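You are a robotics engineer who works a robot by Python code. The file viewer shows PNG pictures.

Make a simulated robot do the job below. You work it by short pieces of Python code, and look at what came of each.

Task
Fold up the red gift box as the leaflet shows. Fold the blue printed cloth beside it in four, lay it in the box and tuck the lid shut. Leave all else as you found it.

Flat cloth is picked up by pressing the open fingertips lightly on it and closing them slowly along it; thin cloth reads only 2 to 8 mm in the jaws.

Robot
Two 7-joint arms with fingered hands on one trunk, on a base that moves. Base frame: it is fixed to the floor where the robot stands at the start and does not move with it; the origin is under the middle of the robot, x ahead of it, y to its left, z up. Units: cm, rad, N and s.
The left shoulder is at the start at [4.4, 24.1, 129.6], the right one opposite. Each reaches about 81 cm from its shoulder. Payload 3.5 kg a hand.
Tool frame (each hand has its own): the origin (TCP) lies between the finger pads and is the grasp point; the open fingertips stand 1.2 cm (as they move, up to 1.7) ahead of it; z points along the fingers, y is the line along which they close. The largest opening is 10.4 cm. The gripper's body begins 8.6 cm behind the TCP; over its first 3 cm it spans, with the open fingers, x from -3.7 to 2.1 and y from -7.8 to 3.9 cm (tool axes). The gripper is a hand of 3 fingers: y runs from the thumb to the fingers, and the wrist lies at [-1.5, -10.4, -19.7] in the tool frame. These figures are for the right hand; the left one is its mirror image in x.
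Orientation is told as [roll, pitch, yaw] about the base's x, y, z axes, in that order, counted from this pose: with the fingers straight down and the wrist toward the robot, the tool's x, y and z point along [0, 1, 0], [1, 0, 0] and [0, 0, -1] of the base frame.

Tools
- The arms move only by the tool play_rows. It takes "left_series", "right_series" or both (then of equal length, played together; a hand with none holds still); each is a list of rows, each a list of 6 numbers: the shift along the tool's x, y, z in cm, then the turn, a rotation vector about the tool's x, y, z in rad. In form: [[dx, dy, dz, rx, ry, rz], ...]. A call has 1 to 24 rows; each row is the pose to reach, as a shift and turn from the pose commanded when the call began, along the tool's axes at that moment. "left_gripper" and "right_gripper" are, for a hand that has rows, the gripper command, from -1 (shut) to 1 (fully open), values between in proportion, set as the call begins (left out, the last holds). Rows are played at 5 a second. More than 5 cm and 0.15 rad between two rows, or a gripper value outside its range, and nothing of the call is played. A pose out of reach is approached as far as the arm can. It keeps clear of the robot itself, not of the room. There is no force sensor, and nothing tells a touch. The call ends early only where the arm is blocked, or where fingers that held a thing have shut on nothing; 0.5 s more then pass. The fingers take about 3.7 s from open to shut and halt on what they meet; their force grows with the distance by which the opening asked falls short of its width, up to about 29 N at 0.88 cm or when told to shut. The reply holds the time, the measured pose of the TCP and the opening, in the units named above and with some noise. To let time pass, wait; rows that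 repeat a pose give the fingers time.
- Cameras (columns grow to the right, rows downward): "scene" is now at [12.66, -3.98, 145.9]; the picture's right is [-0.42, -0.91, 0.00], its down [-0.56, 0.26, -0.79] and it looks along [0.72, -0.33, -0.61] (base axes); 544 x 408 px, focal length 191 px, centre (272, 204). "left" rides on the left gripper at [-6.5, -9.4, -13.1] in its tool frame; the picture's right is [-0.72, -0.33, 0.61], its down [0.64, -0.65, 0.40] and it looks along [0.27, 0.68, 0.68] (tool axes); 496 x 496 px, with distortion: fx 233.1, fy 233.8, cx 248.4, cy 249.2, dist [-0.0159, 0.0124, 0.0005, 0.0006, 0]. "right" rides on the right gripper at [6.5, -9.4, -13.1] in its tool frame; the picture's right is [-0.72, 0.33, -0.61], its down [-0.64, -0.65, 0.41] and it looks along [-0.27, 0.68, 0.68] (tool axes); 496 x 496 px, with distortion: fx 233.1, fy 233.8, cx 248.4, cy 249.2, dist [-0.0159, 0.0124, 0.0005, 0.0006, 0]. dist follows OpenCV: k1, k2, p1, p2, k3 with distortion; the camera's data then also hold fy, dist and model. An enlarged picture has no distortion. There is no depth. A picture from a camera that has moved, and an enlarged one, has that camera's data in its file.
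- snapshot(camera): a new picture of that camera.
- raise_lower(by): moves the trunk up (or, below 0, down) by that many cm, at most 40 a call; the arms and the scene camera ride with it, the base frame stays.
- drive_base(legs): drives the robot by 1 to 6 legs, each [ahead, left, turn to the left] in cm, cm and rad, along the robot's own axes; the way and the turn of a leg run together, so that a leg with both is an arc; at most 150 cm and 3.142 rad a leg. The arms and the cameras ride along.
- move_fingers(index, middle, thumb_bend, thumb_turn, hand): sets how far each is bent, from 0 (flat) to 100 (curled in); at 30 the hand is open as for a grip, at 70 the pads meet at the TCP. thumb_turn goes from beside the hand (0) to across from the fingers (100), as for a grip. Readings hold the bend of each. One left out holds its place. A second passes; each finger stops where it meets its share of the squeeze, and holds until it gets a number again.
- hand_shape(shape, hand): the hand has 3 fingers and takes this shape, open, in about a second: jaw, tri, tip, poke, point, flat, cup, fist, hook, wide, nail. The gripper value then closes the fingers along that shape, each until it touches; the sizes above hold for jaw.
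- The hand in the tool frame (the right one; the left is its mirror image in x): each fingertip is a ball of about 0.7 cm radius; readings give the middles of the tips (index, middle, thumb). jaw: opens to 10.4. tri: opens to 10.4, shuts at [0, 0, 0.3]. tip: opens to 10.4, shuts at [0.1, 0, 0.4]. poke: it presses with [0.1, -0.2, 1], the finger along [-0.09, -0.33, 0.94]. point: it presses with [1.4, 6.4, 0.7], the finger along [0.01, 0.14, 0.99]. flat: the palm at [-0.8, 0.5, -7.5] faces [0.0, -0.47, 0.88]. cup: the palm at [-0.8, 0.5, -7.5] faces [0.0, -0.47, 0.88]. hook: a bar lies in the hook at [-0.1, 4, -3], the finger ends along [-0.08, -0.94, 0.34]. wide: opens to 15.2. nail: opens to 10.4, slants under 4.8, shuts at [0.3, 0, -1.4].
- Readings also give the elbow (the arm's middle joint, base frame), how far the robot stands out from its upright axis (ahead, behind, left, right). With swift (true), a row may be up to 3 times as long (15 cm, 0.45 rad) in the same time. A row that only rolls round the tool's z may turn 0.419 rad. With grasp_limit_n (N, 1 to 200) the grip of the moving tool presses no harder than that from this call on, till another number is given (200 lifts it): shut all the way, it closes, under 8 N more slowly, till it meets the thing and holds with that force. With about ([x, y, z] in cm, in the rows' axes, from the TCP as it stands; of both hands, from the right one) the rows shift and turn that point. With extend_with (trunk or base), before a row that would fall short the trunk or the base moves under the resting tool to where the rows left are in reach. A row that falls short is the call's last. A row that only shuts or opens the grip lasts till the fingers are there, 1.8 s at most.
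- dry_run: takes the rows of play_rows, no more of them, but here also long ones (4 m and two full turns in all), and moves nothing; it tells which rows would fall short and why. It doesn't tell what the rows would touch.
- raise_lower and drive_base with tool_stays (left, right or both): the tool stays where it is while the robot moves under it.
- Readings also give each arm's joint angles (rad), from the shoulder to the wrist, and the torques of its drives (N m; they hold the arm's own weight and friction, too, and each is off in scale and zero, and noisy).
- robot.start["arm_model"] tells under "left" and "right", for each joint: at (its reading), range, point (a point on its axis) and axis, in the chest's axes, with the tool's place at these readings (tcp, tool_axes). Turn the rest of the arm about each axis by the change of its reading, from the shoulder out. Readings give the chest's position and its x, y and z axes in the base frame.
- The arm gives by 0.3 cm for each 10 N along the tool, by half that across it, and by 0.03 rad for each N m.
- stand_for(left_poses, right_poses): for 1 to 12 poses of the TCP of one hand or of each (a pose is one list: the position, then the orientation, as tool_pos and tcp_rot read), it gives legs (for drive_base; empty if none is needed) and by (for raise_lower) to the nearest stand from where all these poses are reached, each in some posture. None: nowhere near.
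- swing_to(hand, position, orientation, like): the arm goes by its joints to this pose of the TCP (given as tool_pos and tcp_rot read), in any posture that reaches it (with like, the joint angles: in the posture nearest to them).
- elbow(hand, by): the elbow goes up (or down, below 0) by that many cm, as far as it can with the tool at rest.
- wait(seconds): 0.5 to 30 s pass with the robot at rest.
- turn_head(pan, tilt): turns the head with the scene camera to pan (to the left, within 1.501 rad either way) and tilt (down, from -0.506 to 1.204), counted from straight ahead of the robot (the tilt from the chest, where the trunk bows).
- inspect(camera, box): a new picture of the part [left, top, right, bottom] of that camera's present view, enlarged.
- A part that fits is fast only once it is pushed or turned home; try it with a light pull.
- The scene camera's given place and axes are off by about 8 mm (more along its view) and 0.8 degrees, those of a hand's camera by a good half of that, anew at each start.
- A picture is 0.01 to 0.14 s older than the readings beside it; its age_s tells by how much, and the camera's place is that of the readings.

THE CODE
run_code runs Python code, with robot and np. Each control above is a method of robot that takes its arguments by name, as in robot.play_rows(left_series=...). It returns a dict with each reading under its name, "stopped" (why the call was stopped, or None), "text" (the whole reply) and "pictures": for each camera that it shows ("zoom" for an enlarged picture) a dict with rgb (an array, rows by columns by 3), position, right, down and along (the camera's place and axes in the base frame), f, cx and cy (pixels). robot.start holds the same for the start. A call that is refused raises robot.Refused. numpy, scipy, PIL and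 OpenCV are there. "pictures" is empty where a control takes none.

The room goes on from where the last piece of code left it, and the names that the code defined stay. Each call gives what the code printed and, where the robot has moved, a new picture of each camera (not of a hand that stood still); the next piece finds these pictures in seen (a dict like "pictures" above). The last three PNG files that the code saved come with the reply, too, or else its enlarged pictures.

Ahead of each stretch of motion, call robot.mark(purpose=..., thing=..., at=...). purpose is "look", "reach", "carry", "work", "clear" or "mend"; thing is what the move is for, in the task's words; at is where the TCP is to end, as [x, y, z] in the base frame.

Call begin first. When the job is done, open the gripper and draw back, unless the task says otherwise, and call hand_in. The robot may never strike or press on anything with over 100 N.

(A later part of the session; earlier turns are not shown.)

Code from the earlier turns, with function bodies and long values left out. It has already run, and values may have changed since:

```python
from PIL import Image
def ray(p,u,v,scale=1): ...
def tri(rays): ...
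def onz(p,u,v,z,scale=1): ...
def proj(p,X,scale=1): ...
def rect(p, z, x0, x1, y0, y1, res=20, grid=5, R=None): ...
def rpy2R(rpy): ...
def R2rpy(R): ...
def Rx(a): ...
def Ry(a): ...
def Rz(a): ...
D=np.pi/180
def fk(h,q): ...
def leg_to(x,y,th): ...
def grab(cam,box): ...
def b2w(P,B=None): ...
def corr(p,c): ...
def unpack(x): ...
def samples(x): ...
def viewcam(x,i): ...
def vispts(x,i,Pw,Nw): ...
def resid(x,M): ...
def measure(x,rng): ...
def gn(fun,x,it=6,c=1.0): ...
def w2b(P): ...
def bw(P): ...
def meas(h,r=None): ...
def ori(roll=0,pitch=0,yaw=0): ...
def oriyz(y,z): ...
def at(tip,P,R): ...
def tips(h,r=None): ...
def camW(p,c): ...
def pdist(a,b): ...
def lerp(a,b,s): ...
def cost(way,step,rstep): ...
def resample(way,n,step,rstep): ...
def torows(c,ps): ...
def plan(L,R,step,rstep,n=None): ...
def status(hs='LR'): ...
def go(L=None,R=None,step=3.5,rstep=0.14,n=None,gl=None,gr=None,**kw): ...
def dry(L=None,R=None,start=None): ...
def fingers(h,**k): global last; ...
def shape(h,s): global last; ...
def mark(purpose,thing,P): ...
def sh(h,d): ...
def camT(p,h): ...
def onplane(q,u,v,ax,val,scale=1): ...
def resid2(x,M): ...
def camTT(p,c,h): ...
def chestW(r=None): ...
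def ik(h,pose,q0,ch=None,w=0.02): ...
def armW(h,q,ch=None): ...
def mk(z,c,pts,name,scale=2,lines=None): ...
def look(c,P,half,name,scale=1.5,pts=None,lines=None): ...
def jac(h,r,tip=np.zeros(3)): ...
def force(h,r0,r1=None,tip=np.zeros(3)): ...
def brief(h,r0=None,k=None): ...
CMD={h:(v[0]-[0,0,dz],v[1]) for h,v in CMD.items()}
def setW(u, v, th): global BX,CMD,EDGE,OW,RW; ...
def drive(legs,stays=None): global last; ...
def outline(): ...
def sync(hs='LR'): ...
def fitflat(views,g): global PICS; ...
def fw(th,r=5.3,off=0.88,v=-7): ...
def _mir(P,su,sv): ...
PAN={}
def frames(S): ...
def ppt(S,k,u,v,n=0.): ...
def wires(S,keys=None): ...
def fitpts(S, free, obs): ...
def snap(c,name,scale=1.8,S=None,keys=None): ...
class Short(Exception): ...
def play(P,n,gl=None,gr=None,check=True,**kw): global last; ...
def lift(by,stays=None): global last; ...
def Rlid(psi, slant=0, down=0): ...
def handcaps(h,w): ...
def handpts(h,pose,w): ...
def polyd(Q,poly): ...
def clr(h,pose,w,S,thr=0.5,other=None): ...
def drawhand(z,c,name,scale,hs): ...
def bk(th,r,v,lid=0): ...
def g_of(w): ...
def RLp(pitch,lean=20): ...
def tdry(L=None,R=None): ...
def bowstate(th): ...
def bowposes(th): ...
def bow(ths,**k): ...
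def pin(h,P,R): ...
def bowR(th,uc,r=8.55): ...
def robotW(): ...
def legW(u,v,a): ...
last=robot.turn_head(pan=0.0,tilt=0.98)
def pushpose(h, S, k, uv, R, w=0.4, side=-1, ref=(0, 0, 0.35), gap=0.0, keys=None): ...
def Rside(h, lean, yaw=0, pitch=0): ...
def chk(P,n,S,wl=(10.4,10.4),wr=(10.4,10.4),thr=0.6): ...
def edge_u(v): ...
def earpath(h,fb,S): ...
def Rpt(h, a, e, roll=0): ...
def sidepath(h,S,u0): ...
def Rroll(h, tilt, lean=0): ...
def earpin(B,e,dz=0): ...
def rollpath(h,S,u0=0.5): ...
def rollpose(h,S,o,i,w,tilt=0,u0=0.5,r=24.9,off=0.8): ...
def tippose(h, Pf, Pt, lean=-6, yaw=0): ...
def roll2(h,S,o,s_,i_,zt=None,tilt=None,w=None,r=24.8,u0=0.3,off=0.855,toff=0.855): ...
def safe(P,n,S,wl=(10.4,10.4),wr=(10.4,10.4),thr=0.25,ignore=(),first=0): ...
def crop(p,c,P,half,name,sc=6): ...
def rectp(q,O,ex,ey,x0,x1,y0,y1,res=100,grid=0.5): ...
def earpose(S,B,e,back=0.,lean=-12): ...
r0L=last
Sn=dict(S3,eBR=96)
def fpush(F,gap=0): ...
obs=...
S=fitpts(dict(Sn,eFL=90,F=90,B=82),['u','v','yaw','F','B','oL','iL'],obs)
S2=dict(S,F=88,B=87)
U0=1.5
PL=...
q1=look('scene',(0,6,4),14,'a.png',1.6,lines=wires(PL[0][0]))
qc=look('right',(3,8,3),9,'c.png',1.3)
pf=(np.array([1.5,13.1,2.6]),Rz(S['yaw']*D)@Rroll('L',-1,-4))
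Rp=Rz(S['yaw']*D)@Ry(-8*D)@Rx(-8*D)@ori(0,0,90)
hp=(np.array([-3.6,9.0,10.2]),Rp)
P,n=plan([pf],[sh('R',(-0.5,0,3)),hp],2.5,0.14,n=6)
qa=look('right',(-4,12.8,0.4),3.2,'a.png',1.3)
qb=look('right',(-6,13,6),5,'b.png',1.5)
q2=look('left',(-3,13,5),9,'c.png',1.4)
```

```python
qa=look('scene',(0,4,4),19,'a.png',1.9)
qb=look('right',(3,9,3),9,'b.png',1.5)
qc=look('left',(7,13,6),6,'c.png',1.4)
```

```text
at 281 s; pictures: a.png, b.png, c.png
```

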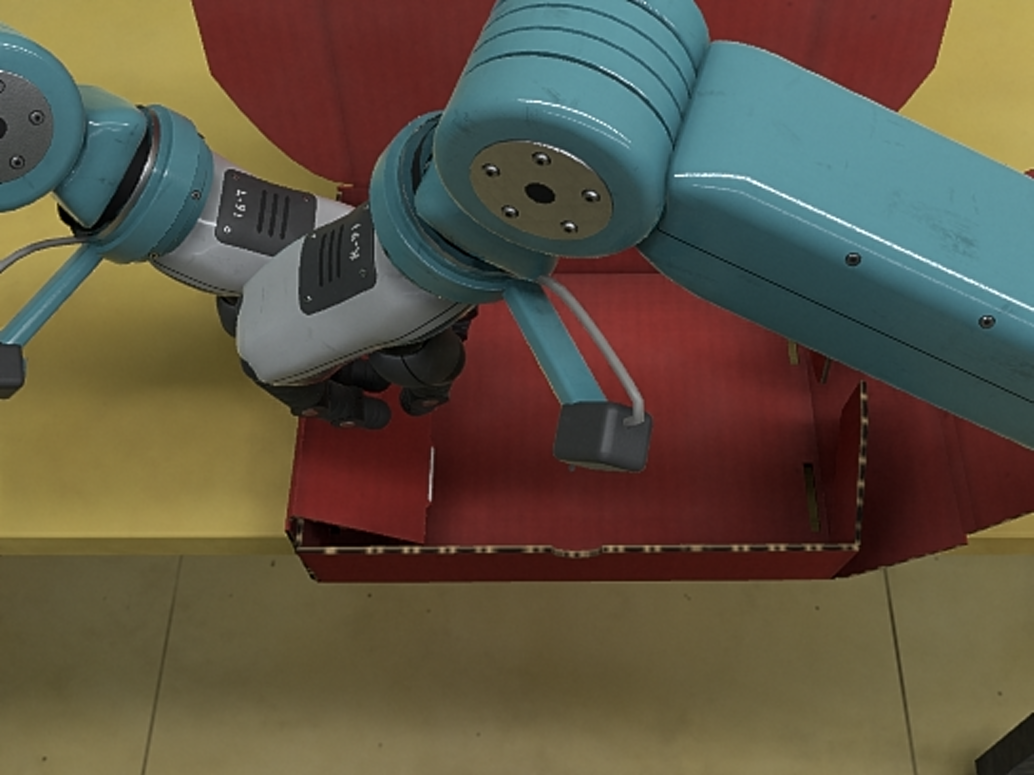

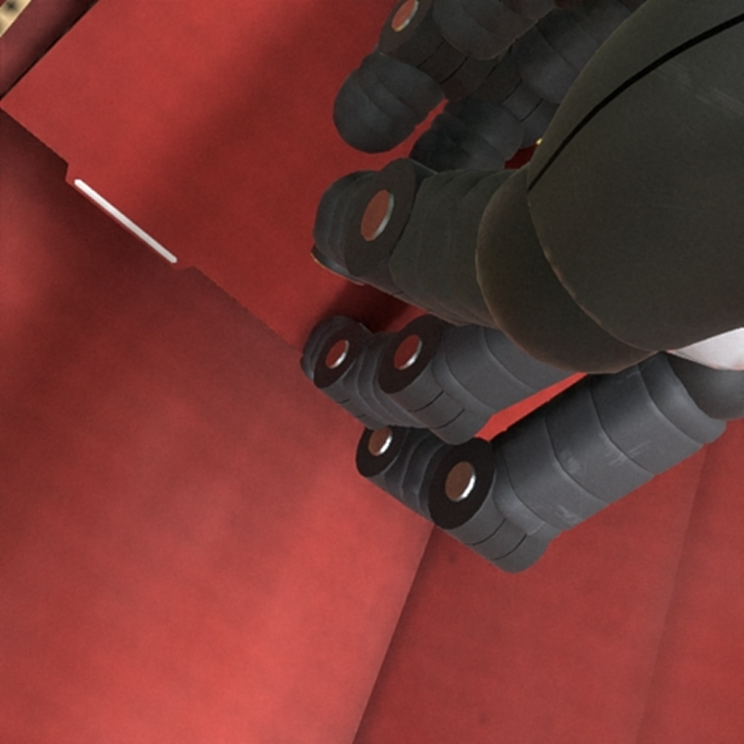

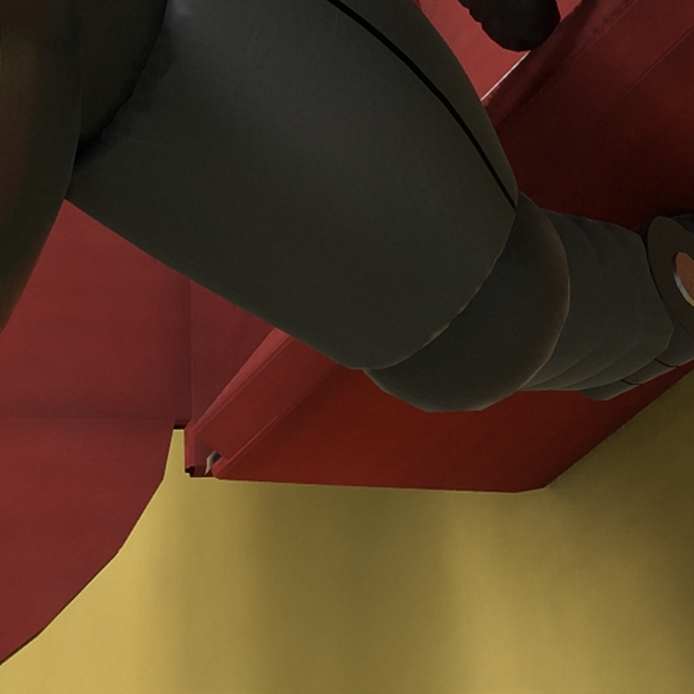

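```python
qd=look('right',(-8,13,6),3,'b.png',1.5)
qe=look('scene',(-8,12,5.5),5,'c.png',1.5)
a=rectp(qd,(-8.1,0,0),(0,1,0),(0,0,1),10,15,4,9,140)
Image.fromarray(a).save('a.png')
```

```text
at 281 s; pictures: b.png, c.png, a.png
```

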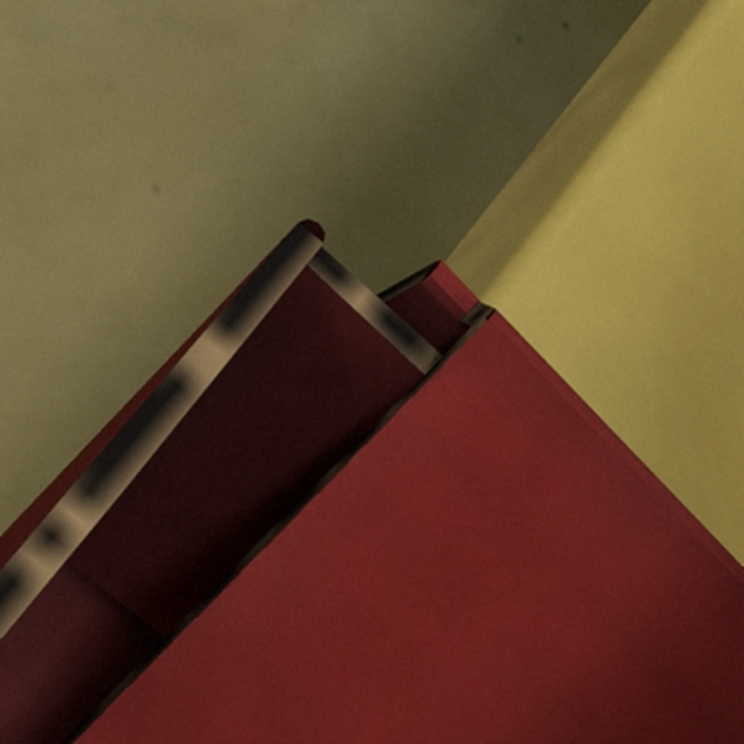

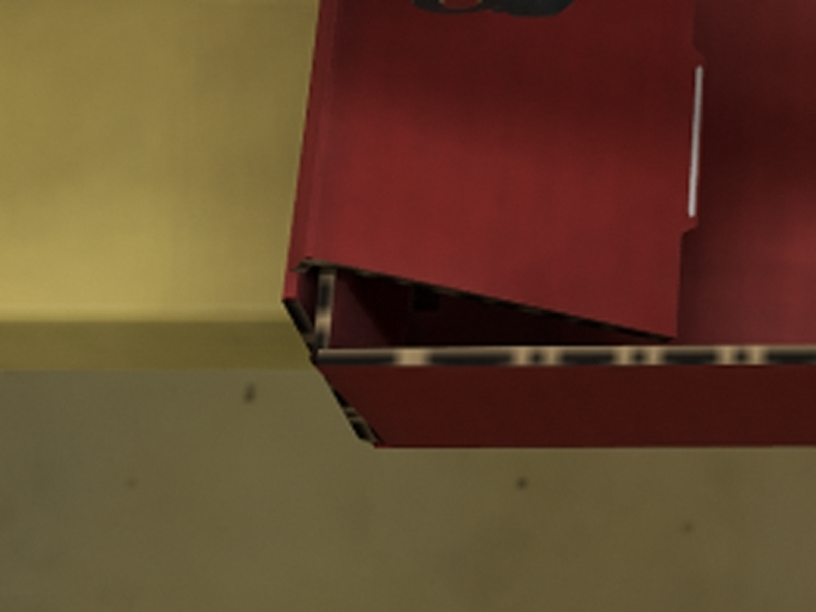

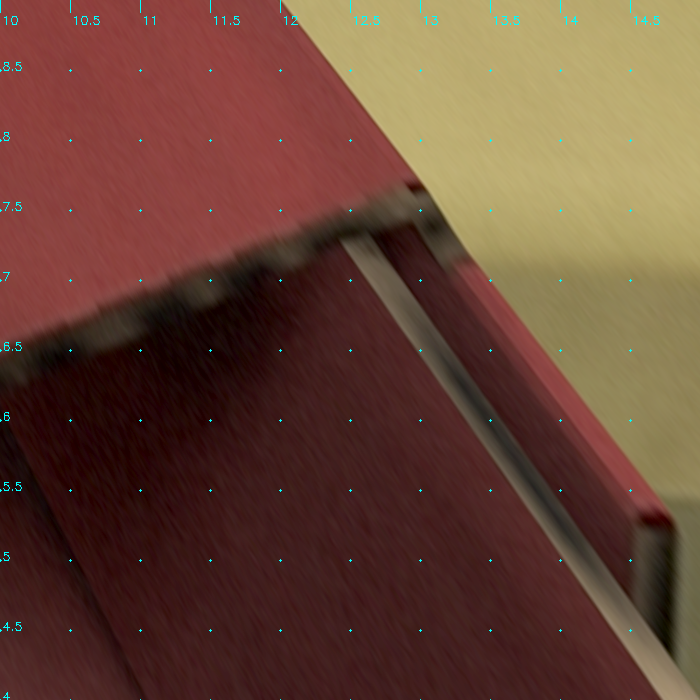

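```python
obs=[(qe,1.5,(316,356),'F',-15.5,12.1),(qe,1.5,(366,441),'oL',-8.82,12.32),(qe,1.5,(286,300),'oL',-8.82,19.08),(qe,1.5,(675,340),'iL',-8.1,26.5),(qe,1.5,(309,263),'iL',-8.4,19.88),
(qa,1.9,(858,545),'F',-15.5,-12.1),(qa,1.9,(807,463),'base',-2.8,-11.72),(qa,1.9,(816,532),'base',-6.35,-11.72),(qa,1.9,(968,544),'oR',-8.82,-19.08),(qa,1.9,(338,184),'B',15.5,12.1),
(qd,1.5,(313,231),'F',-15.5,12.1),(qd,1.5,(438,266),'oL',-8.82,19.08),(qd,1.5,(487,312),'iL',-8.4,19.88),(qb,1.5,(2,105),'iL',-8.1,26.5),(qc,1.4,(187,472),'B',15.5,12.1),(qc,1.4,(216,474),'oL',8.82,19.08),(qc,1.4,(545,487),'oL',8.82,12.32)]
S=fitpts(dict(S,oL=90,sL=30,iL=90),['u','v','yaw','F','B','oL','sL','iL','oR'],obs)
T=frames(S);print((tips('L')-T['iL'][1])@T['iL'][0])
for k in ('eFL','eBL'):
    su=-1 if k=='eFL' else 1;print(k,ppt(dict(S,eFL=90,eBL=90),k,su*14.9,17.8).round(2))
print(ppt(S,'iL',0,19.88),ppt(S,'oL',0,19.08))
```

```text
{'u': 0.7, 'v': 1.2, 'yaw': 1.3, 'F': 81.8, 'B': 80.9, 'oL': 88.2, 'sL': 36.8, 'iL': 94.6, 'oR': 42.1} res [-0.07  0.    0.17  0.18  0.05  0.03  0.02 -0.01  0.09 -0.06  0.16  0.08
  0.09  0.03  0.06 -0.04 -0.04  0.08 -0.01  0.1   0.2  -0.07  0.07  0.
  0.13  0.05  0.01 -0.04  0.08  0.17  0.12  0.06 -0.11  0.04]
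[[ 0.539 25.809 -0.528]
 [ 2.263 25.77  -0.682]
 [ 1.158 21.173  3.425]]
eFL [-3.36 13.1   7.11]
eBL [ 4.34 13.28  7.18]
[ 0.433 13.315  7.547] [ 0.422 13.774  6.892]
at 281 s; pictures: none, as the robot has not moved
```

```python
S.update(eFL=90,eBL=90)
s_,pL,wL,tL=roll2('L',S,89,40,72,zt=4.0,u0=1.5,r=25.0)
print(pL[0].round(2),wL,tL)
mark('mend','left inner wall of the gift box',pL[0])
go(L=[pL],n=4,gl=g_of(wL),grasp_limit_n=18);brief('L',r0L,0)
Rp=Rz(S['yaw']*D)@Rroll('R',3,-4)
def rp(v,z,u=-3.3): return at((-0.25,0.92,.36),(u,v,z),Rp)
print(clr('R',rp(13.2,8.45),0.4,s_,0.6,('L',meas('L'),wL)))
go(R=[rp(12.6,9.8),rp(13.2,8.9)],n=3);r0R=last;brief('R')
qd=look('right',(-6,13,6.5),4.5,'b.png',1.5)
qa=look('scene',(0,4,4),19,'a.png',1.6)
```

```text
[ 1.81 11.43  5.64] 5.367827911493389 20.248379118195118
L err [-0.11  0.14 -0.3 ] [-0.5  0.2  0.1] tips [[1.06, 8.32, 6.07], [2.83, 8.26, 6.22], [1.76, 14.72, 3.83]] [49.0, 49.0, 50.0, 100.0] F [-2.3  4.3  3. ]
{'eFL:i3': 0.4, 'sL:i3': -0.0, 'sL:m3': 0.1, 'iL:i3': -0.0, 'iL:m3': 0.1, 'hand:m1': 0.6}
R err [-0.02 -0.06 -0.02] [-0.2 -0.   0.2] tips [[-4.22, 13.12, 8.82], [-2.41, 13.1, 8.89], [-3.57, 11.19, 8.79]] [68.0, 68.0, 68.0, 100.0]
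at 284 s; pictures: scene, right, left, b.png, a.png
```

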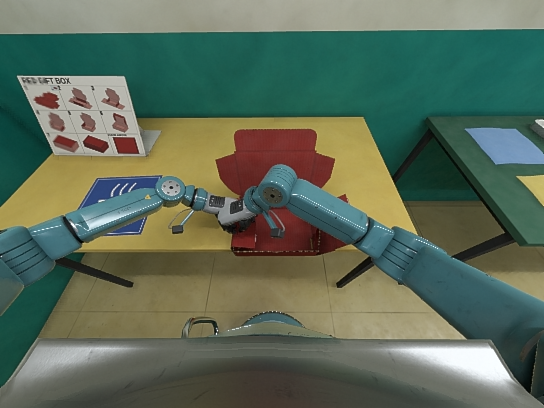

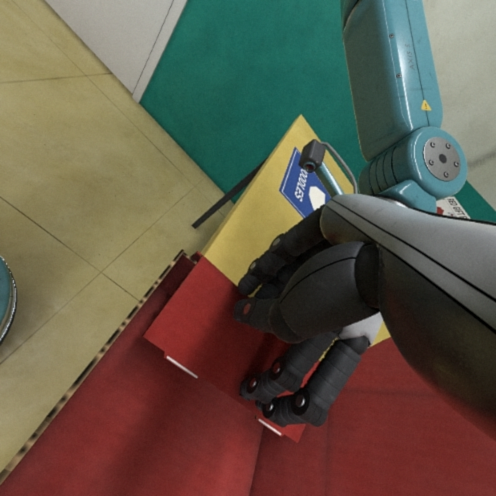

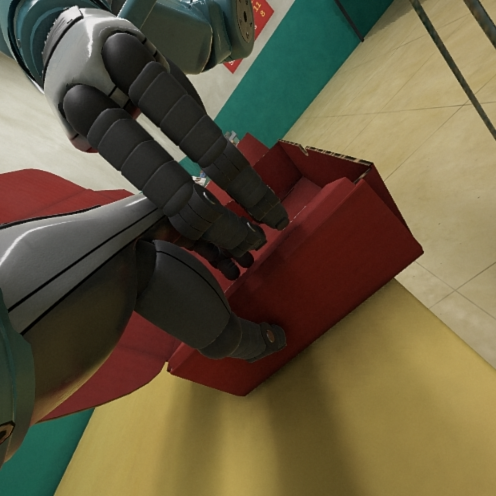

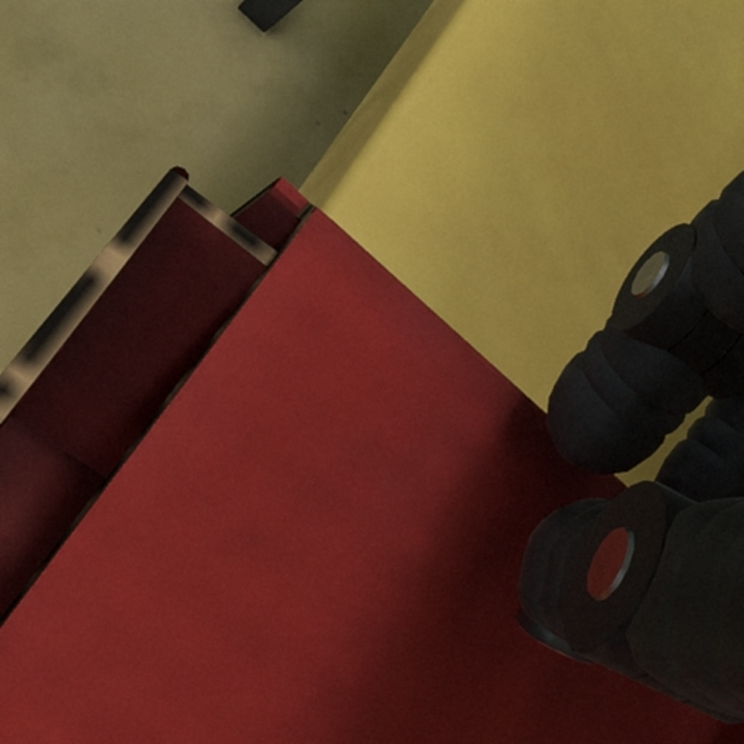

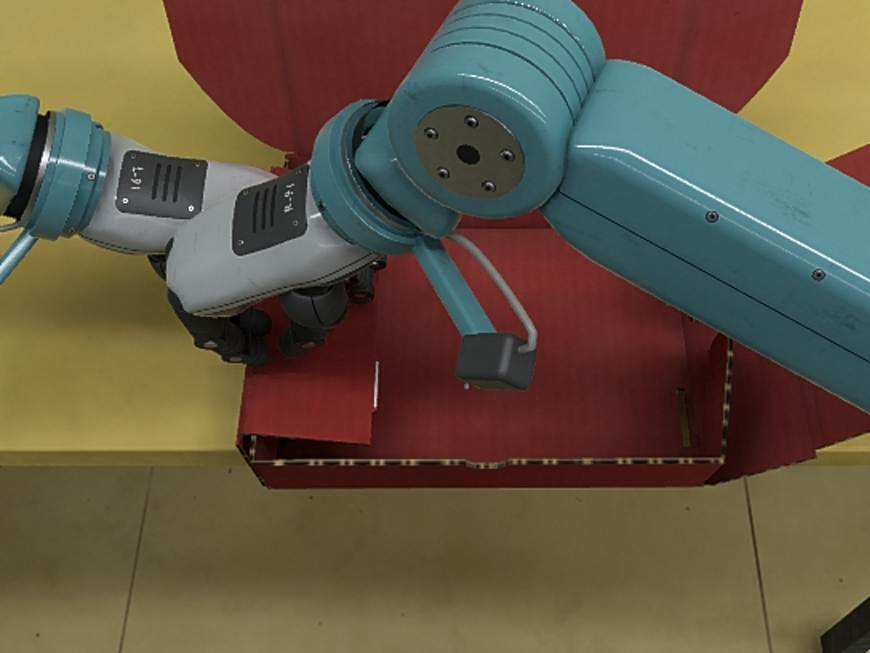

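```python
qc=look('left',(-7.5,13.3,7),3,'c.png',1.4)
a=rectp(qd,(-8.0,0,0),(0,1,0),(0,0,1),10,15,4,9,140)
Image.fromarray(a).save('a.png')
a=rectp(qc,(-8.0,0,0),(0,1,0),(0,0,1),10,15,4,9,140)
Image.fromarray(a).save('b.png')
```

```text
at 284 s; pictures: c.png, a.png, b.png
```

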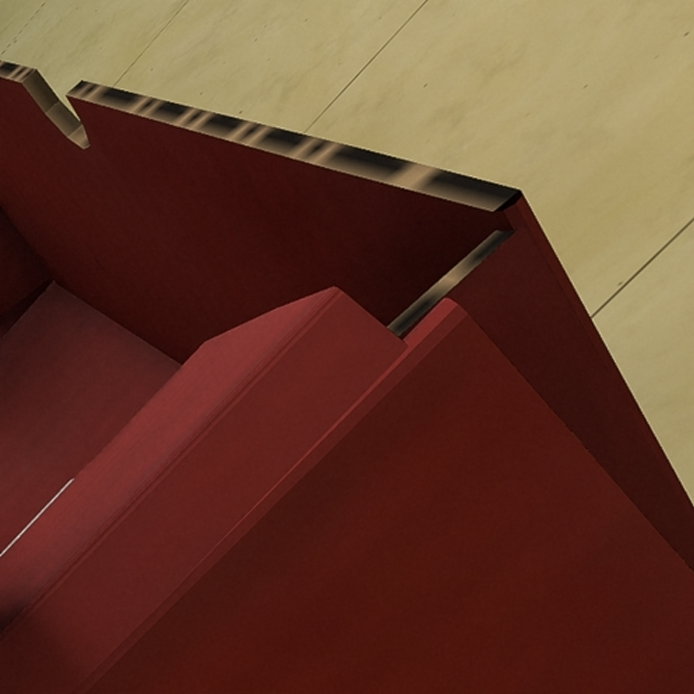

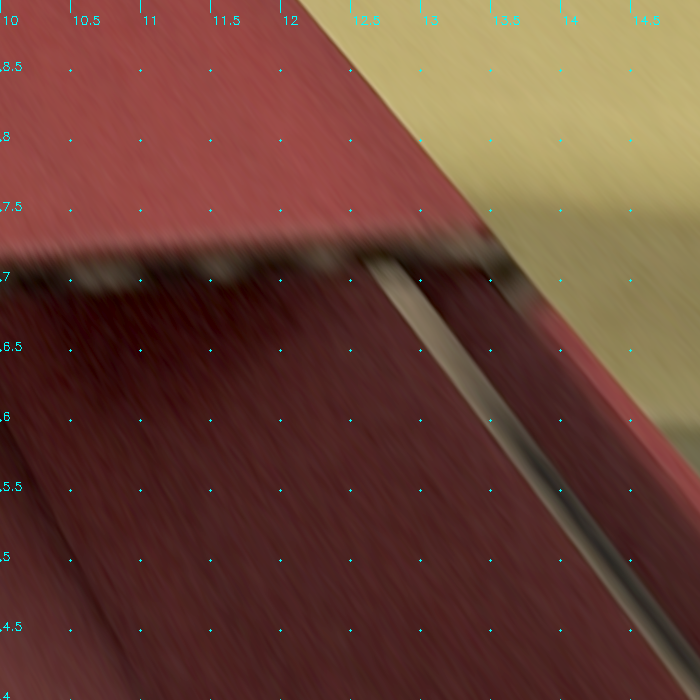

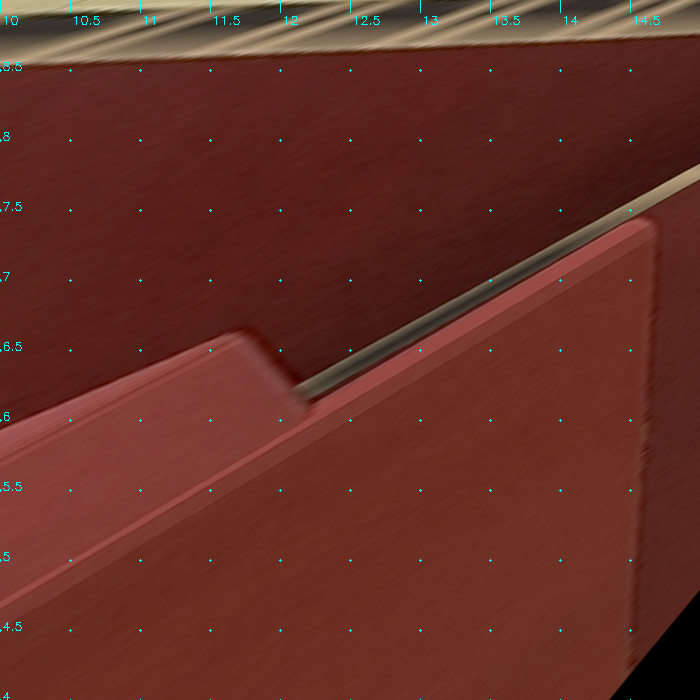

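```python
def tri2(*obs):
    A=np.zeros((3,3));b=np.zeros(3);rs=[]
    for q,sc,(x,y) in obs:
        p1=onz(q,x,y,0,sc);o=q['position'];d=p1-o;d/=np.linalg.norm(d);M=np.eye(3)-np.outer(d,d);A+=M;b+=M@o;rs.append((M,o))
    X=np.linalg.solve(A,b);return X.round(2),[round(float(np.linalg.norm(M@(X-o))),2) for M,o in rs]
print(tri2((qd,1.5,(314,207)),(qc,1.4,(335,289))))
print(tri2((qd,1.5,(280,179)),(qc,1.4,(452,300))))
print(tri2((qd,1.5,(180,172)),(qc,1.4,(517,193))))
```

```text
(array([-7.88, 13.37,  7.46]), [0.16, 0.16])
(array([-8.3 , 13.78,  6.93]), [0.13, 0.13])
(array([-9.24, 13.  ,  6.76]), [0.1, 0.1])
at 284 s; pictures: none, as the robot has not moved
```

```python
mark('mend','top of the left wall of the gift box',rp(13.0,7.0)[0])
go(R=[rp(13.65,8.55),rp(13.55,8.0),rp(13.25,7.3)],n=4);brief('R',r0R,0);brief('L',r0L,0)
qd=look('right',(-6,13,6.5),4.5,'b.png',1.3)
qc=look('left',(-7.5,13.3,7),3,'c.png',1.3)
qa=look('scene',(0,4,4),19,'a.png',1.6)
```

```text
R err [0.02 0.3  0.82] [ 0.7 -0.2  0.2] tips [[-4.12, 13.38, 7.99], [-2.5, 13.38, 8.25], [-3.52, 11.61, 8.01]] [70.0, 70.0, 68.0, 100.0] F [ 0.3  0.2 15.9]
L err [-0.18  0.11 -0.36] [-0.5  0.2  0.1] tips [[0.97, 8.29, 6.05], [2.76, 8.22, 6.16], [1.7, 14.69, 3.77]] [49.0, 49.0, 51.0, 100.0] F [-2.3  3.5  1.9]
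at 286 s; pictures: scene, right, b.png, c.png, a.png
```

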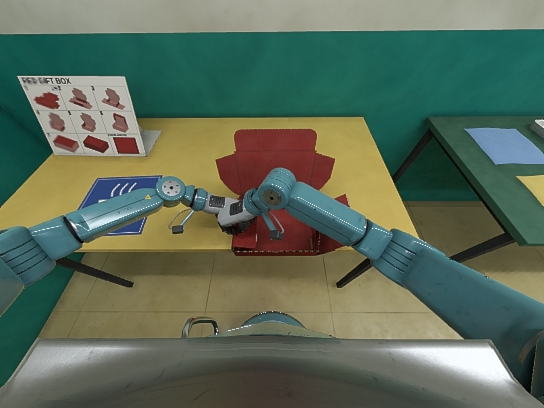

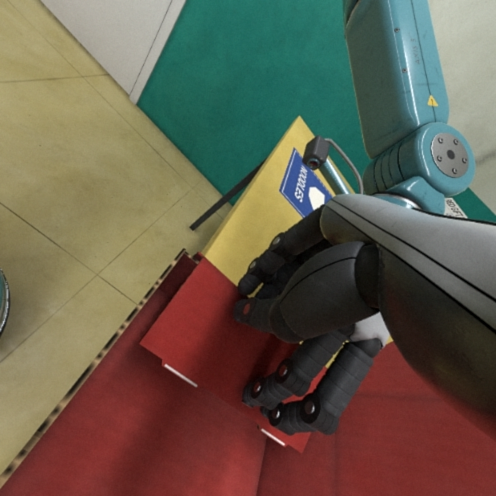

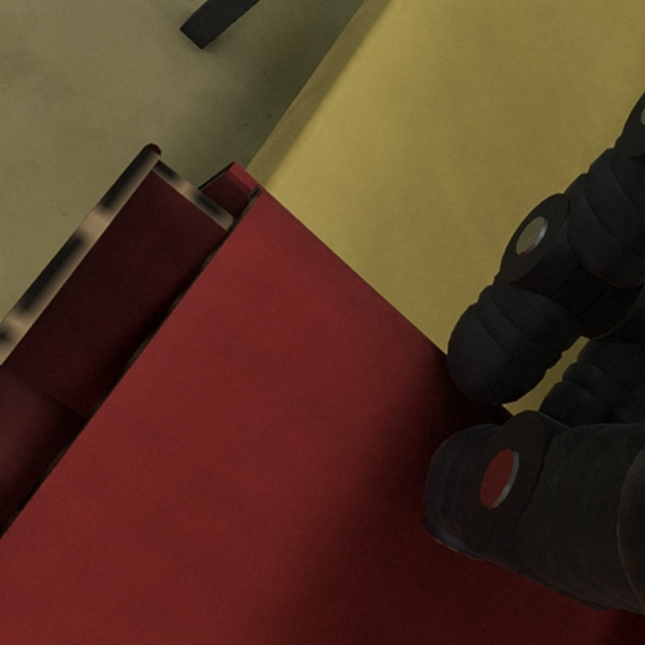

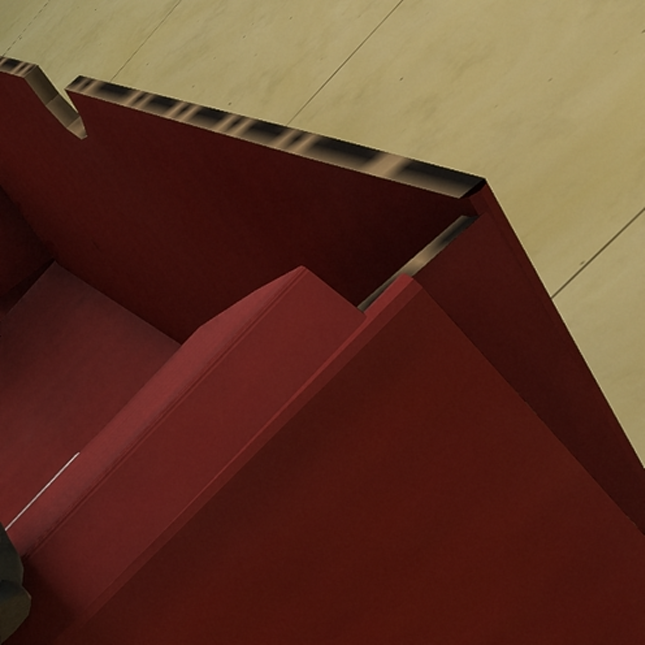

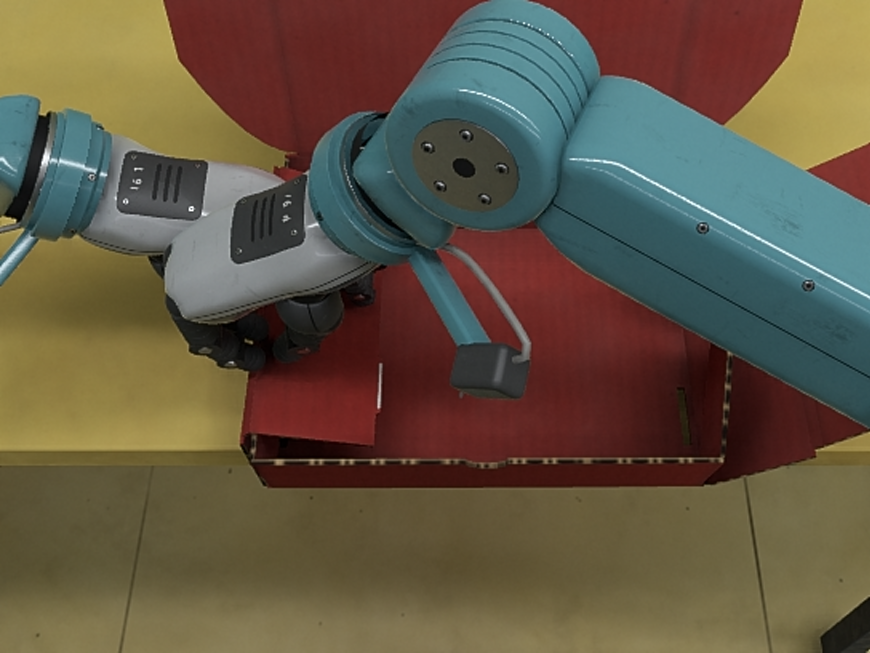

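```python
go(R=[rp(12.9,6.35)],n=3);brief('R',r0R,0);brief('L',r0L,0)
qd=look('right',(-6,13,6.5),4.5,'b.png',1.3)
qc=look('left',(-7.5,13.3,7),3,'c.png',1.3)
qa=look('scene',(0,4,4),19,'a.png',1.6)
```

```text
R err [0.1  0.55 1.41] [ 1.2 -0.9  0.3] tips [[-3.97, 13.57, 7.69], [-2.31, 13.14, 8.04], [-3.44, 11.51, 7.65]] [67.0, 71.0, 68.0, 100.0] F [ 2.   2.2 24.5]
L err [-0.22  0.12 -0.33] [-0.5  0.2  0.1] tips [[0.98, 8.16, 6.05], [2.72, 8.23, 6.19], [1.66, 14.69, 3.8]] [49.0, 49.0, 51.0, 100.0] F [-2.4  2.8  1.7]
at 287 s; pictures: scene, right, b.png, c.png, a.png
```

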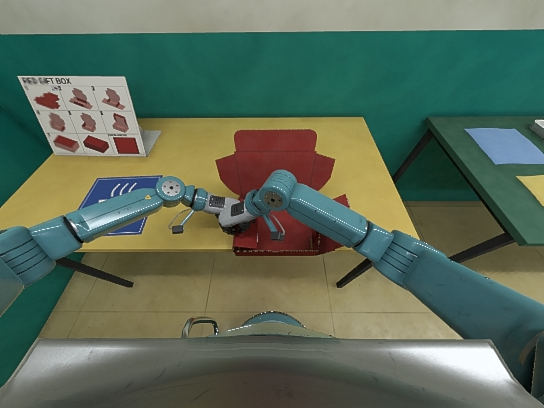

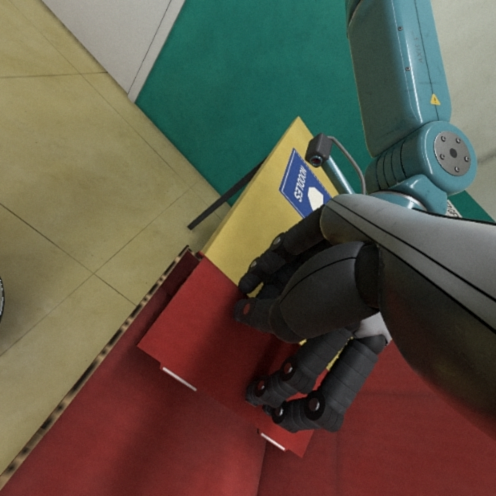

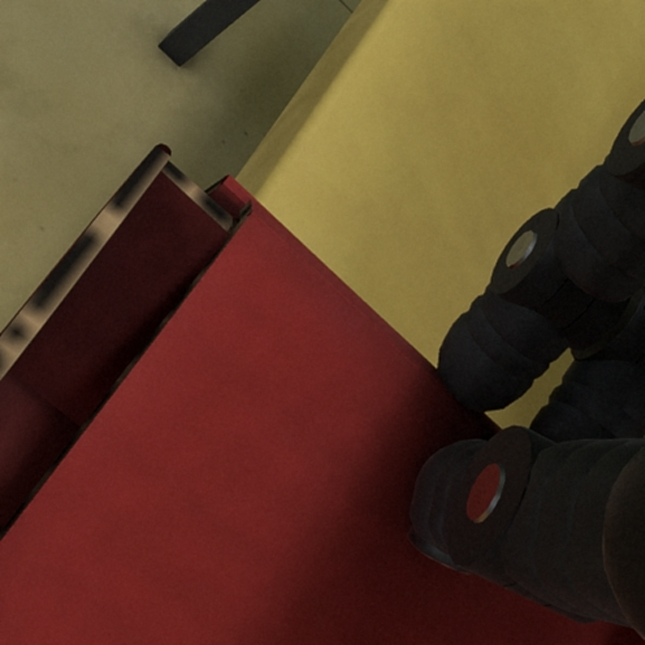

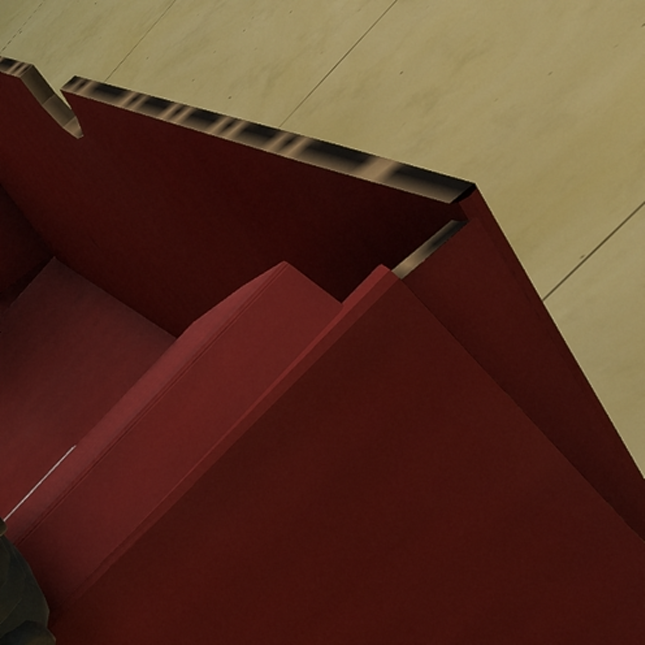

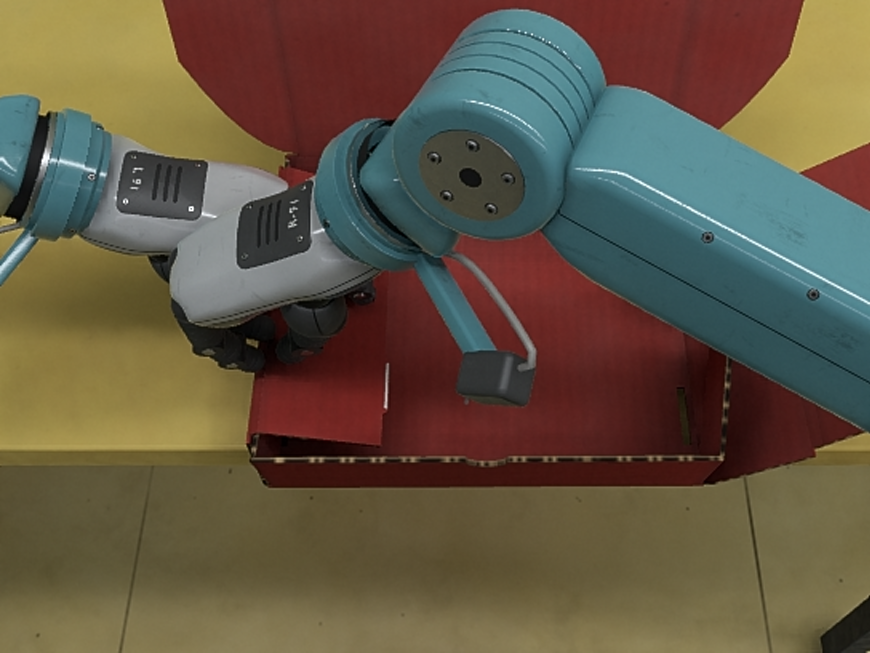

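```python
S.update(eFR=78,eBR=85,oR=43,F=82.5,B=81)
def earhold(S,F,B,w,roll,e=15,v=-10.6,u=0.2):
    s=dict(S,F=F,B=B);R=Rz(S['yaw']*D)@Rpt('R',90,e,roll);T=frames(s);P0=ppt(s,'base',u,v)
    zs={}
    for z in np.arange(11,5,-0.03):
        pose=(np.array([P0[0],P0[1],z]),R);P,Rr,N=handpts('R',pose,w)
        for k in ('eFR','eBR'):
            d=polyd((P-T[k][1])@T[k][0],PAN[k][3])-Rr-.135
            if k not in zs and d.min()<=0: zs[k]=(round(z,2),N[d.argmin()],((P[d.argmin()]-T[k][1])@T[k][0]).round(1)[:2].tolist())
        if len(zs)==2: break
    return s,(np.array([P0[0],P0[1],max(a[0] for a in zs.values())]),R),zs
for roll in (-9,0,9,12):
    for F,w in ((81,6.0),(91,4.6)):
        s,p,zs=earhold(S,F,F,w,roll);print(roll,F,zs)
```

```text
-9 81 {'eFR': (np.float64(8.06), 't2', [-15.7, -18.2]), 'eBR': (np.float64(7.94), 'm2', [15.9, -16.9])}
-9 91 {'eBR': (np.float64(7.31), 'm2', [15.8, -16.1]), 'eFR': (np.float64(7.19), 't2', [-15.8, -17.3])}
0 81 {'eBR': (np.float64(8.69), 'm2', [15.9, -17.0]), 'eFR': (np.float64(7.46), 't2', [-15.8, -18.3])}
0 91 {'eBR': (np.float64(8.0), 'm2', [15.9, -16.2]), 'eFR': (np.float64(6.65), 't2', [-15.9, -17.4])}
9 81 {'eBR': (np.float64(9.41), 'm2', [15.9, -17.2]), 'eFR': (np.float64(6.83), 't2', [-15.7, -18.3])}
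9 91 {'eBR': (np.float64(8.6), 'm2', [15.9, -16.4]), 'eFR': (np.float64(6.11), 't2', [-15.9, -17.4])}
12 81 {'eBR': (np.float64(9.65), 'm2', [15.7, -17.4]), 'eFR': (np.float64(6.62), 't2', [-15.7, -18.3])}
12 91 {'eBR': (np.float64(8.81), 'm2', [15.9, -16.5]), 'eFR': (np.float64(5.93), 't2', [-15.9, -17.4])}
at 287 s; pictures: none, as the robot has not moved
```

```python
for e in (15,20,25):
    s0,p0,z0=earhold(S,81.5,81,5.6,-9,e);s1,p1,z1=earhold(S,91,91,5.0,-9,e)
    print(e,z0,z1,clr('R',p1,5.0,s1,0.5,('L',meas('L'),5.3)))
s0,p0,z0=earhold(S,81.5,81,5.6,-9,20);s1,p1,z1=earhold(S,91,91,5.0,-9,20)
a=CMD['R'];pa=(p0[0]+[0,0,1.3],p0[1])
wr=[(a[0]+[0,-0.5,3.6],a[1]),(np.array([-2,3,12.5]),lerp(a,pa,0.3)[1]),(np.array([0,-7.5,12.5]),lerp(a,pa,0.85)[1]),pa]
P,n=plan(None,wr,3,0.145);print(n)
for i in range(n): print(i,P['R'][i][0].round(1),clr('R',P['R'][i],min(5.6,0.4+0.56*i),S,0.6,('L',meas('L'),5.3)))
tdry(R=P['R']+[p1])
```

```text
15 {'eFR': (np.float64(7.97), 't2', [-15.6, -18.2]), 'eBR': (np.float64(7.97), 'm2', [15.8, -17.0])} {'eBR': (np.float64(7.31), 'm2', [15.9, -15.9]), 'eFR': (np.float64(7.25), 't2', [-15.9, -17.2])} {'eFR:t2': 0.0, 'eFR:t3': 0.2, 'eBR:m2': -0.0, 'eBR:m3': 0.2, 'iR:t1': -0.1, 'iR:p1': -1.1, 'iR:p2': -1.6, 'iR:fl': -0.4}
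20 {'eBR': (np.float64(7.82), 'm2', [15.8, -17.0]), 'eFR': (np.float64(7.79), 't2', [-15.6, -18.2])} {'eBR': (np.float64(7.19), 'm2', [15.9, -15.9]), 'eFR': (np.float64(7.07), 't2', [-15.9, -17.2])} {'eFR:t2': 0.1, 'eFR:t3': 0.3, 'eBR:m2': -0.0, 'eBR:m3': 0.2, 'iR:p1': -0.2, 'iR:p2': -1.6, 'iR:fl': -0.8}
25 {'eBR': (np.float64(7.7), 'm2', [15.8, -17.0]), 'eFR': (np.float64(7.58), 't2', [-15.6, -18.2])} {'eBR': (np.float64(7.07), 'm2', [15.9, -15.9]), 'eFR': (np.float64(6.89), 't2', [-15.9, -17.2])} {'eFR:t2': 0.2, 'eFR:t3': 0.3, 'eBR:m2': -0.0, 'eBR:m3': 0.2, 'iR:p2': -1.4, 'iR:fl': -0.7}
14
0 [-3.5 11.6  9.5] {'hand:m1': 0.4}
1 [-3.2  9.8 10.7] {'hand:m1': -0.4, 'hand:m2': -0.3}
2 [-2.8  7.6 11.3] {'hand:m1': -0.3, 'hand:m2': -0.2, 'hand:m3': 0.2}
3 [-2.4  5.4 11.9] {}
4 [-2.   3.2 12.5] {}
5 [-1.7  1.6 12.5] {}
6 [-1.4  0.1 12.5] {}
7 [-1.2 -1.4 12.5] {}
8 [-0.9 -2.9 12.5] {}
9 [-0.6 -4.4 12.5] {}
10 [-0.3 -5.9 12.5] {}
11 [-0.  -7.4 12.5] {}
12 [ 0.5 -8.4 10.9] {}
13 [ 1.1 -9.3  9.1] {'iR:p2': -0.5, 'iR:fl': -0.1}
every row is in reach
at 287 s; pictures: scene
```

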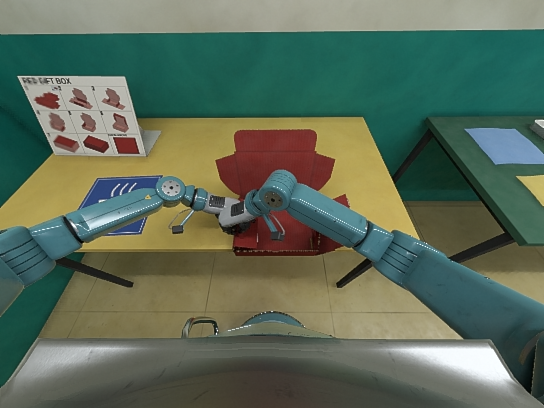

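```python
s0,p0,z0=earhold(S,81.5,81,5.6,-9,21);s1,p1,z1=earhold(S,91,91,5.0,-9,21)
pa=(p0[0]+[0,0,1.3],p0[1])
wr=[(a[0]+[-0.6,0.3,2.6],a[1]),(np.array([-5.8,10,11.0]),lerp(a,pa,0.06)[1]),(np.array([-5,3,12.5]),lerp(a,pa,0.32)[1]),(np.array([-0.3,-7.5,12.5]),lerp(a,pa,0.85)[1]),pa]
P,n=plan(None,wr,3,0.145);print(n)
safe(P,n,S,(5.3,5.3),(0.4,5.6),0.3,ignore=('iR',),first=1)
mark('mend','right ears of the gift box, to hold front and back walls upright',p1[0])
play(P,n,gr=g_of(5.6));r0R=last;brief('R');brief('L',r0L,0)
qa=look('scene',(0,0,4),19,'a.png',1.9,lines=wires(S,['eFR','eBR','F','B','base']))
qd=look('right',(0,-10,6),9,'b.png',1.4,lines=wires(S,['eFR','eBR']))
qc=look('right',(0,12,4),12,'c.png',1.4)
```

```text
14
R err [ 0.01 -0.01 -0.09] [-0.2 -0.   0.1] tips [[4.47, -8.46, 9.93], [4.74, -9.07, 8.33], [-2.37, -9.35, 8.36]] [49.0, 49.0, 49.0, 100.0] 
L err [-0.13  0.14 -0.36] [-0.4  0.3  0. ] tips [[0.98, 8.39, 6.1], [2.81, 8.24, 6.16], [1.75, 14.71, 3.77]] [50.0, 49.0, 50.0, 100.0] F [-2.5  3.7  1.4]
at 290 s; pictures: scene, right, a.png, b.png, c.png
```

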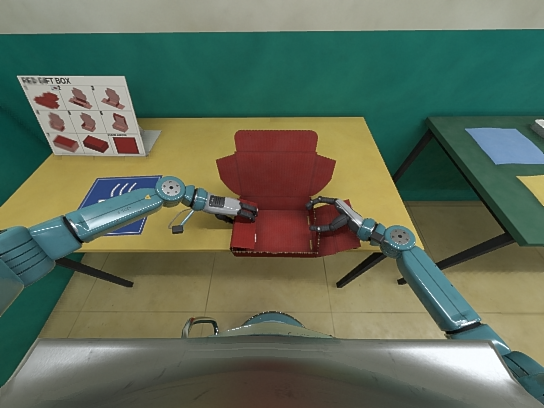

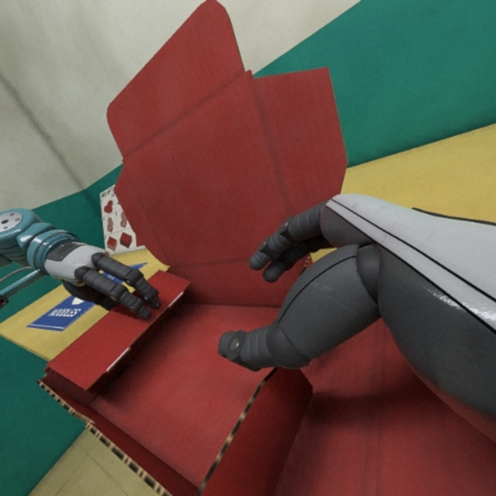

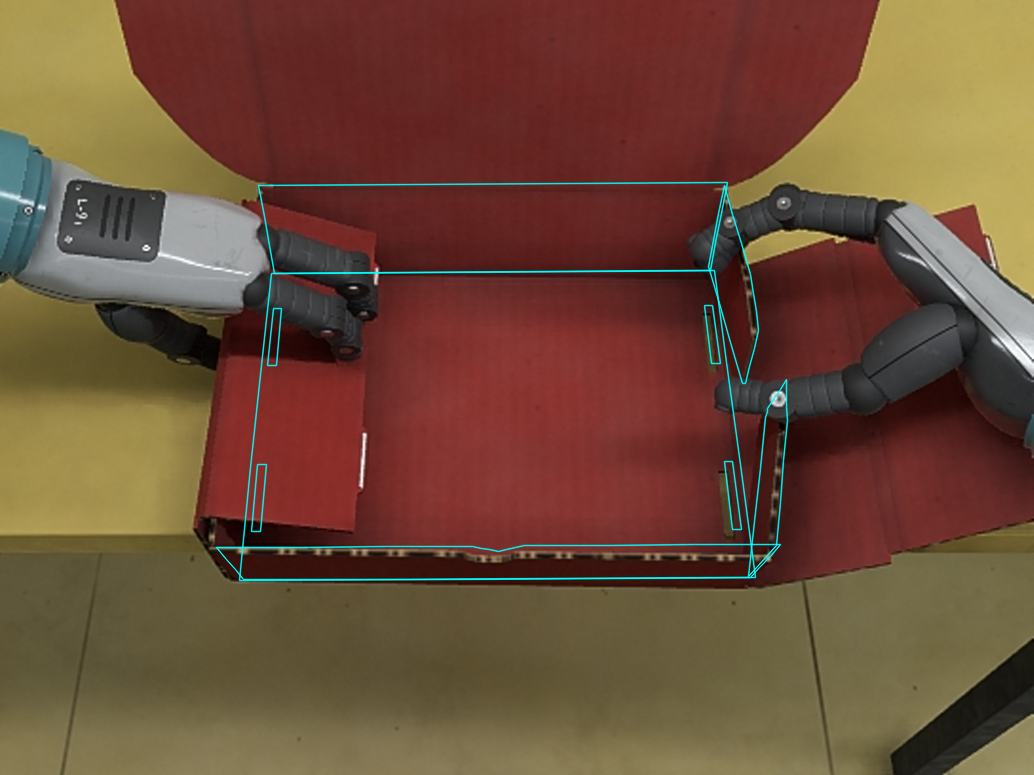

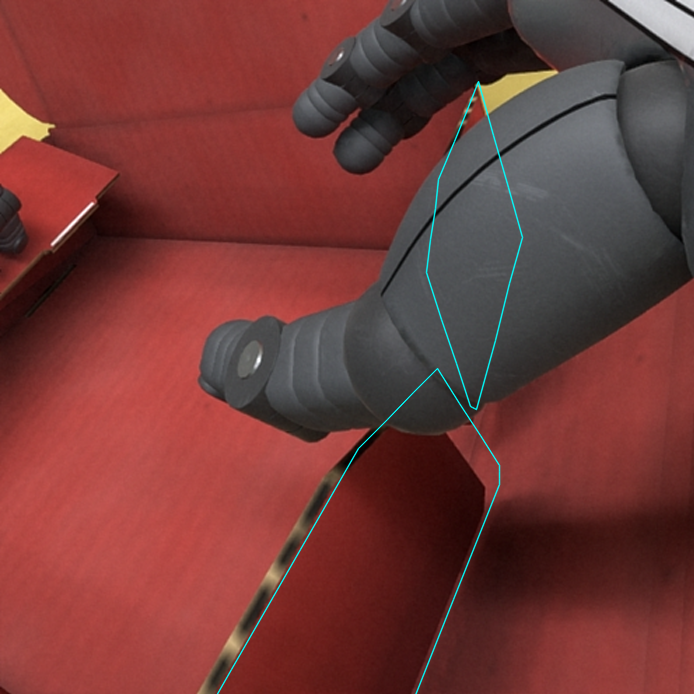

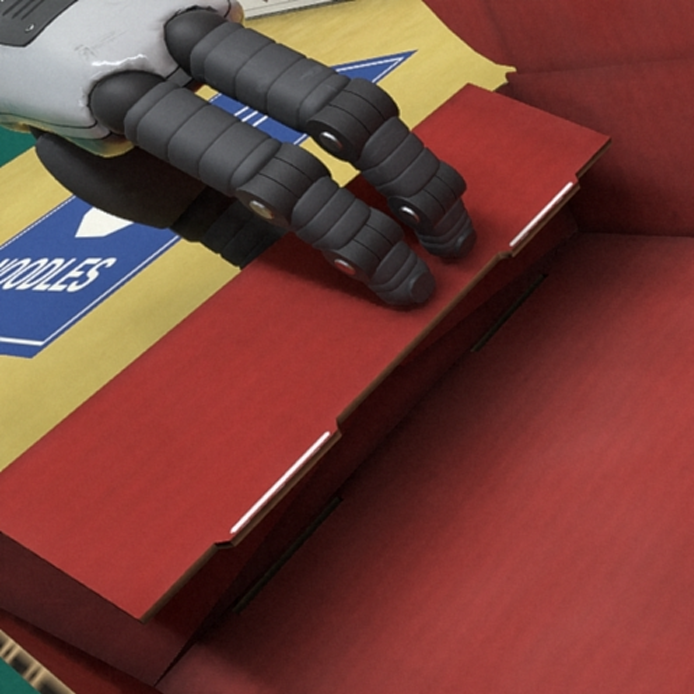

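```python
obs=[(qa,1.9,(759,588),'oR',-8.82,-12.32),(qa,1.9,(235,581),'oL',-8.82,12.32),(qa,1.9,(723,473),'base',-2.8,-11.72),(qa,1.9,(730,536),'base',-6.35,-11.72),(qa,1.9,(770,559),'F',-15.5,-12.1),(qa,1.9,(210,549),'F',-15.5,12.1),
(qa,1.9,(725,186),'B',15.5,-12.1),(qa,1.9,(260,185),'B',15.5,12.1),(qa,1.9,(194,529),'oL',-8.82,19.08),(qa,1.9,(354,531),'iL',-8.1,26.5),(qa,1.9,(376,233),'iL',8.1,26.5),(qc,1.4,(142,618),'iL',-8.1,26.5),(qc,1.4,(611,138),'iL',8.1,26.5),(qa,1.9,(891,563),'oR',-8.82,-19.08)]
S=fitpts(dict(S,sL=40,iL=70),['u','v','yaw','F','B','oL','iL','oR'],obs)
s1,p1,z1=earhold(S,91,91,5.6,-9,21);print(z1,p1[0])
go(R=[(p1[0]+[0,0,-0.4],p1[1])],n=5);brief('R',r0R);brief('L',r0L,0)
qa=look('scene',(0,0,4),19,'a.png',1.9,lines=wires(dict(S,F=90,B=90),['eFR','eBR','F','B','base']))
qc=look('right',(0,12,4),12,'c.png',1.4)
```

```text
{'u': 0.5, 'v': 1.4, 'yaw': 0.3, 'F': 81.3, 'B': 79.8, 'oL': 86.4, 'iL': 76.5, 'oR': 32.8} res [-0.45  0.01 -0.13  0.04  0.1  -0.16  0.11  0.1   0.23 -0.09 -0.04  0.06
  0.19  0.04 -0.02 -0.08  0.13  0.03 -0.03  0.04 -0.08  0.03 -0.01 -0.02
 -0.01 -0.06  0.01 -0.01]
{'eBR': (np.float64(7.16), 'm2', [15.9, -15.7]), 'eFR': (np.float64(7.1), 't2', [-15.9, -17.0])} [ 0.748 -9.231  7.16 ]
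R err [ 0.12 -0.1   0.37] [-0.2 -0.   0.1] tips [[4.2, -8.49, 8.06], [4.55, -9.08, 6.57], [-2.65, -9.23, 6.67]] [49.0, 49.0, 50.0, 99.0] F [ 0.7 -0.9  8.7]
L err [-0.15  0.15 -0.35] [-0.4  0.2  0.1] tips [[1.07, 8.25, 6.03], [2.79, 8.26, 6.17], [1.73, 14.72, 3.78]] [49.0, 49.0, 50.0, 100.0] F [-2.3  4.1  2. ]
at 292 s; pictures: scene, right, a.png, c.png
```

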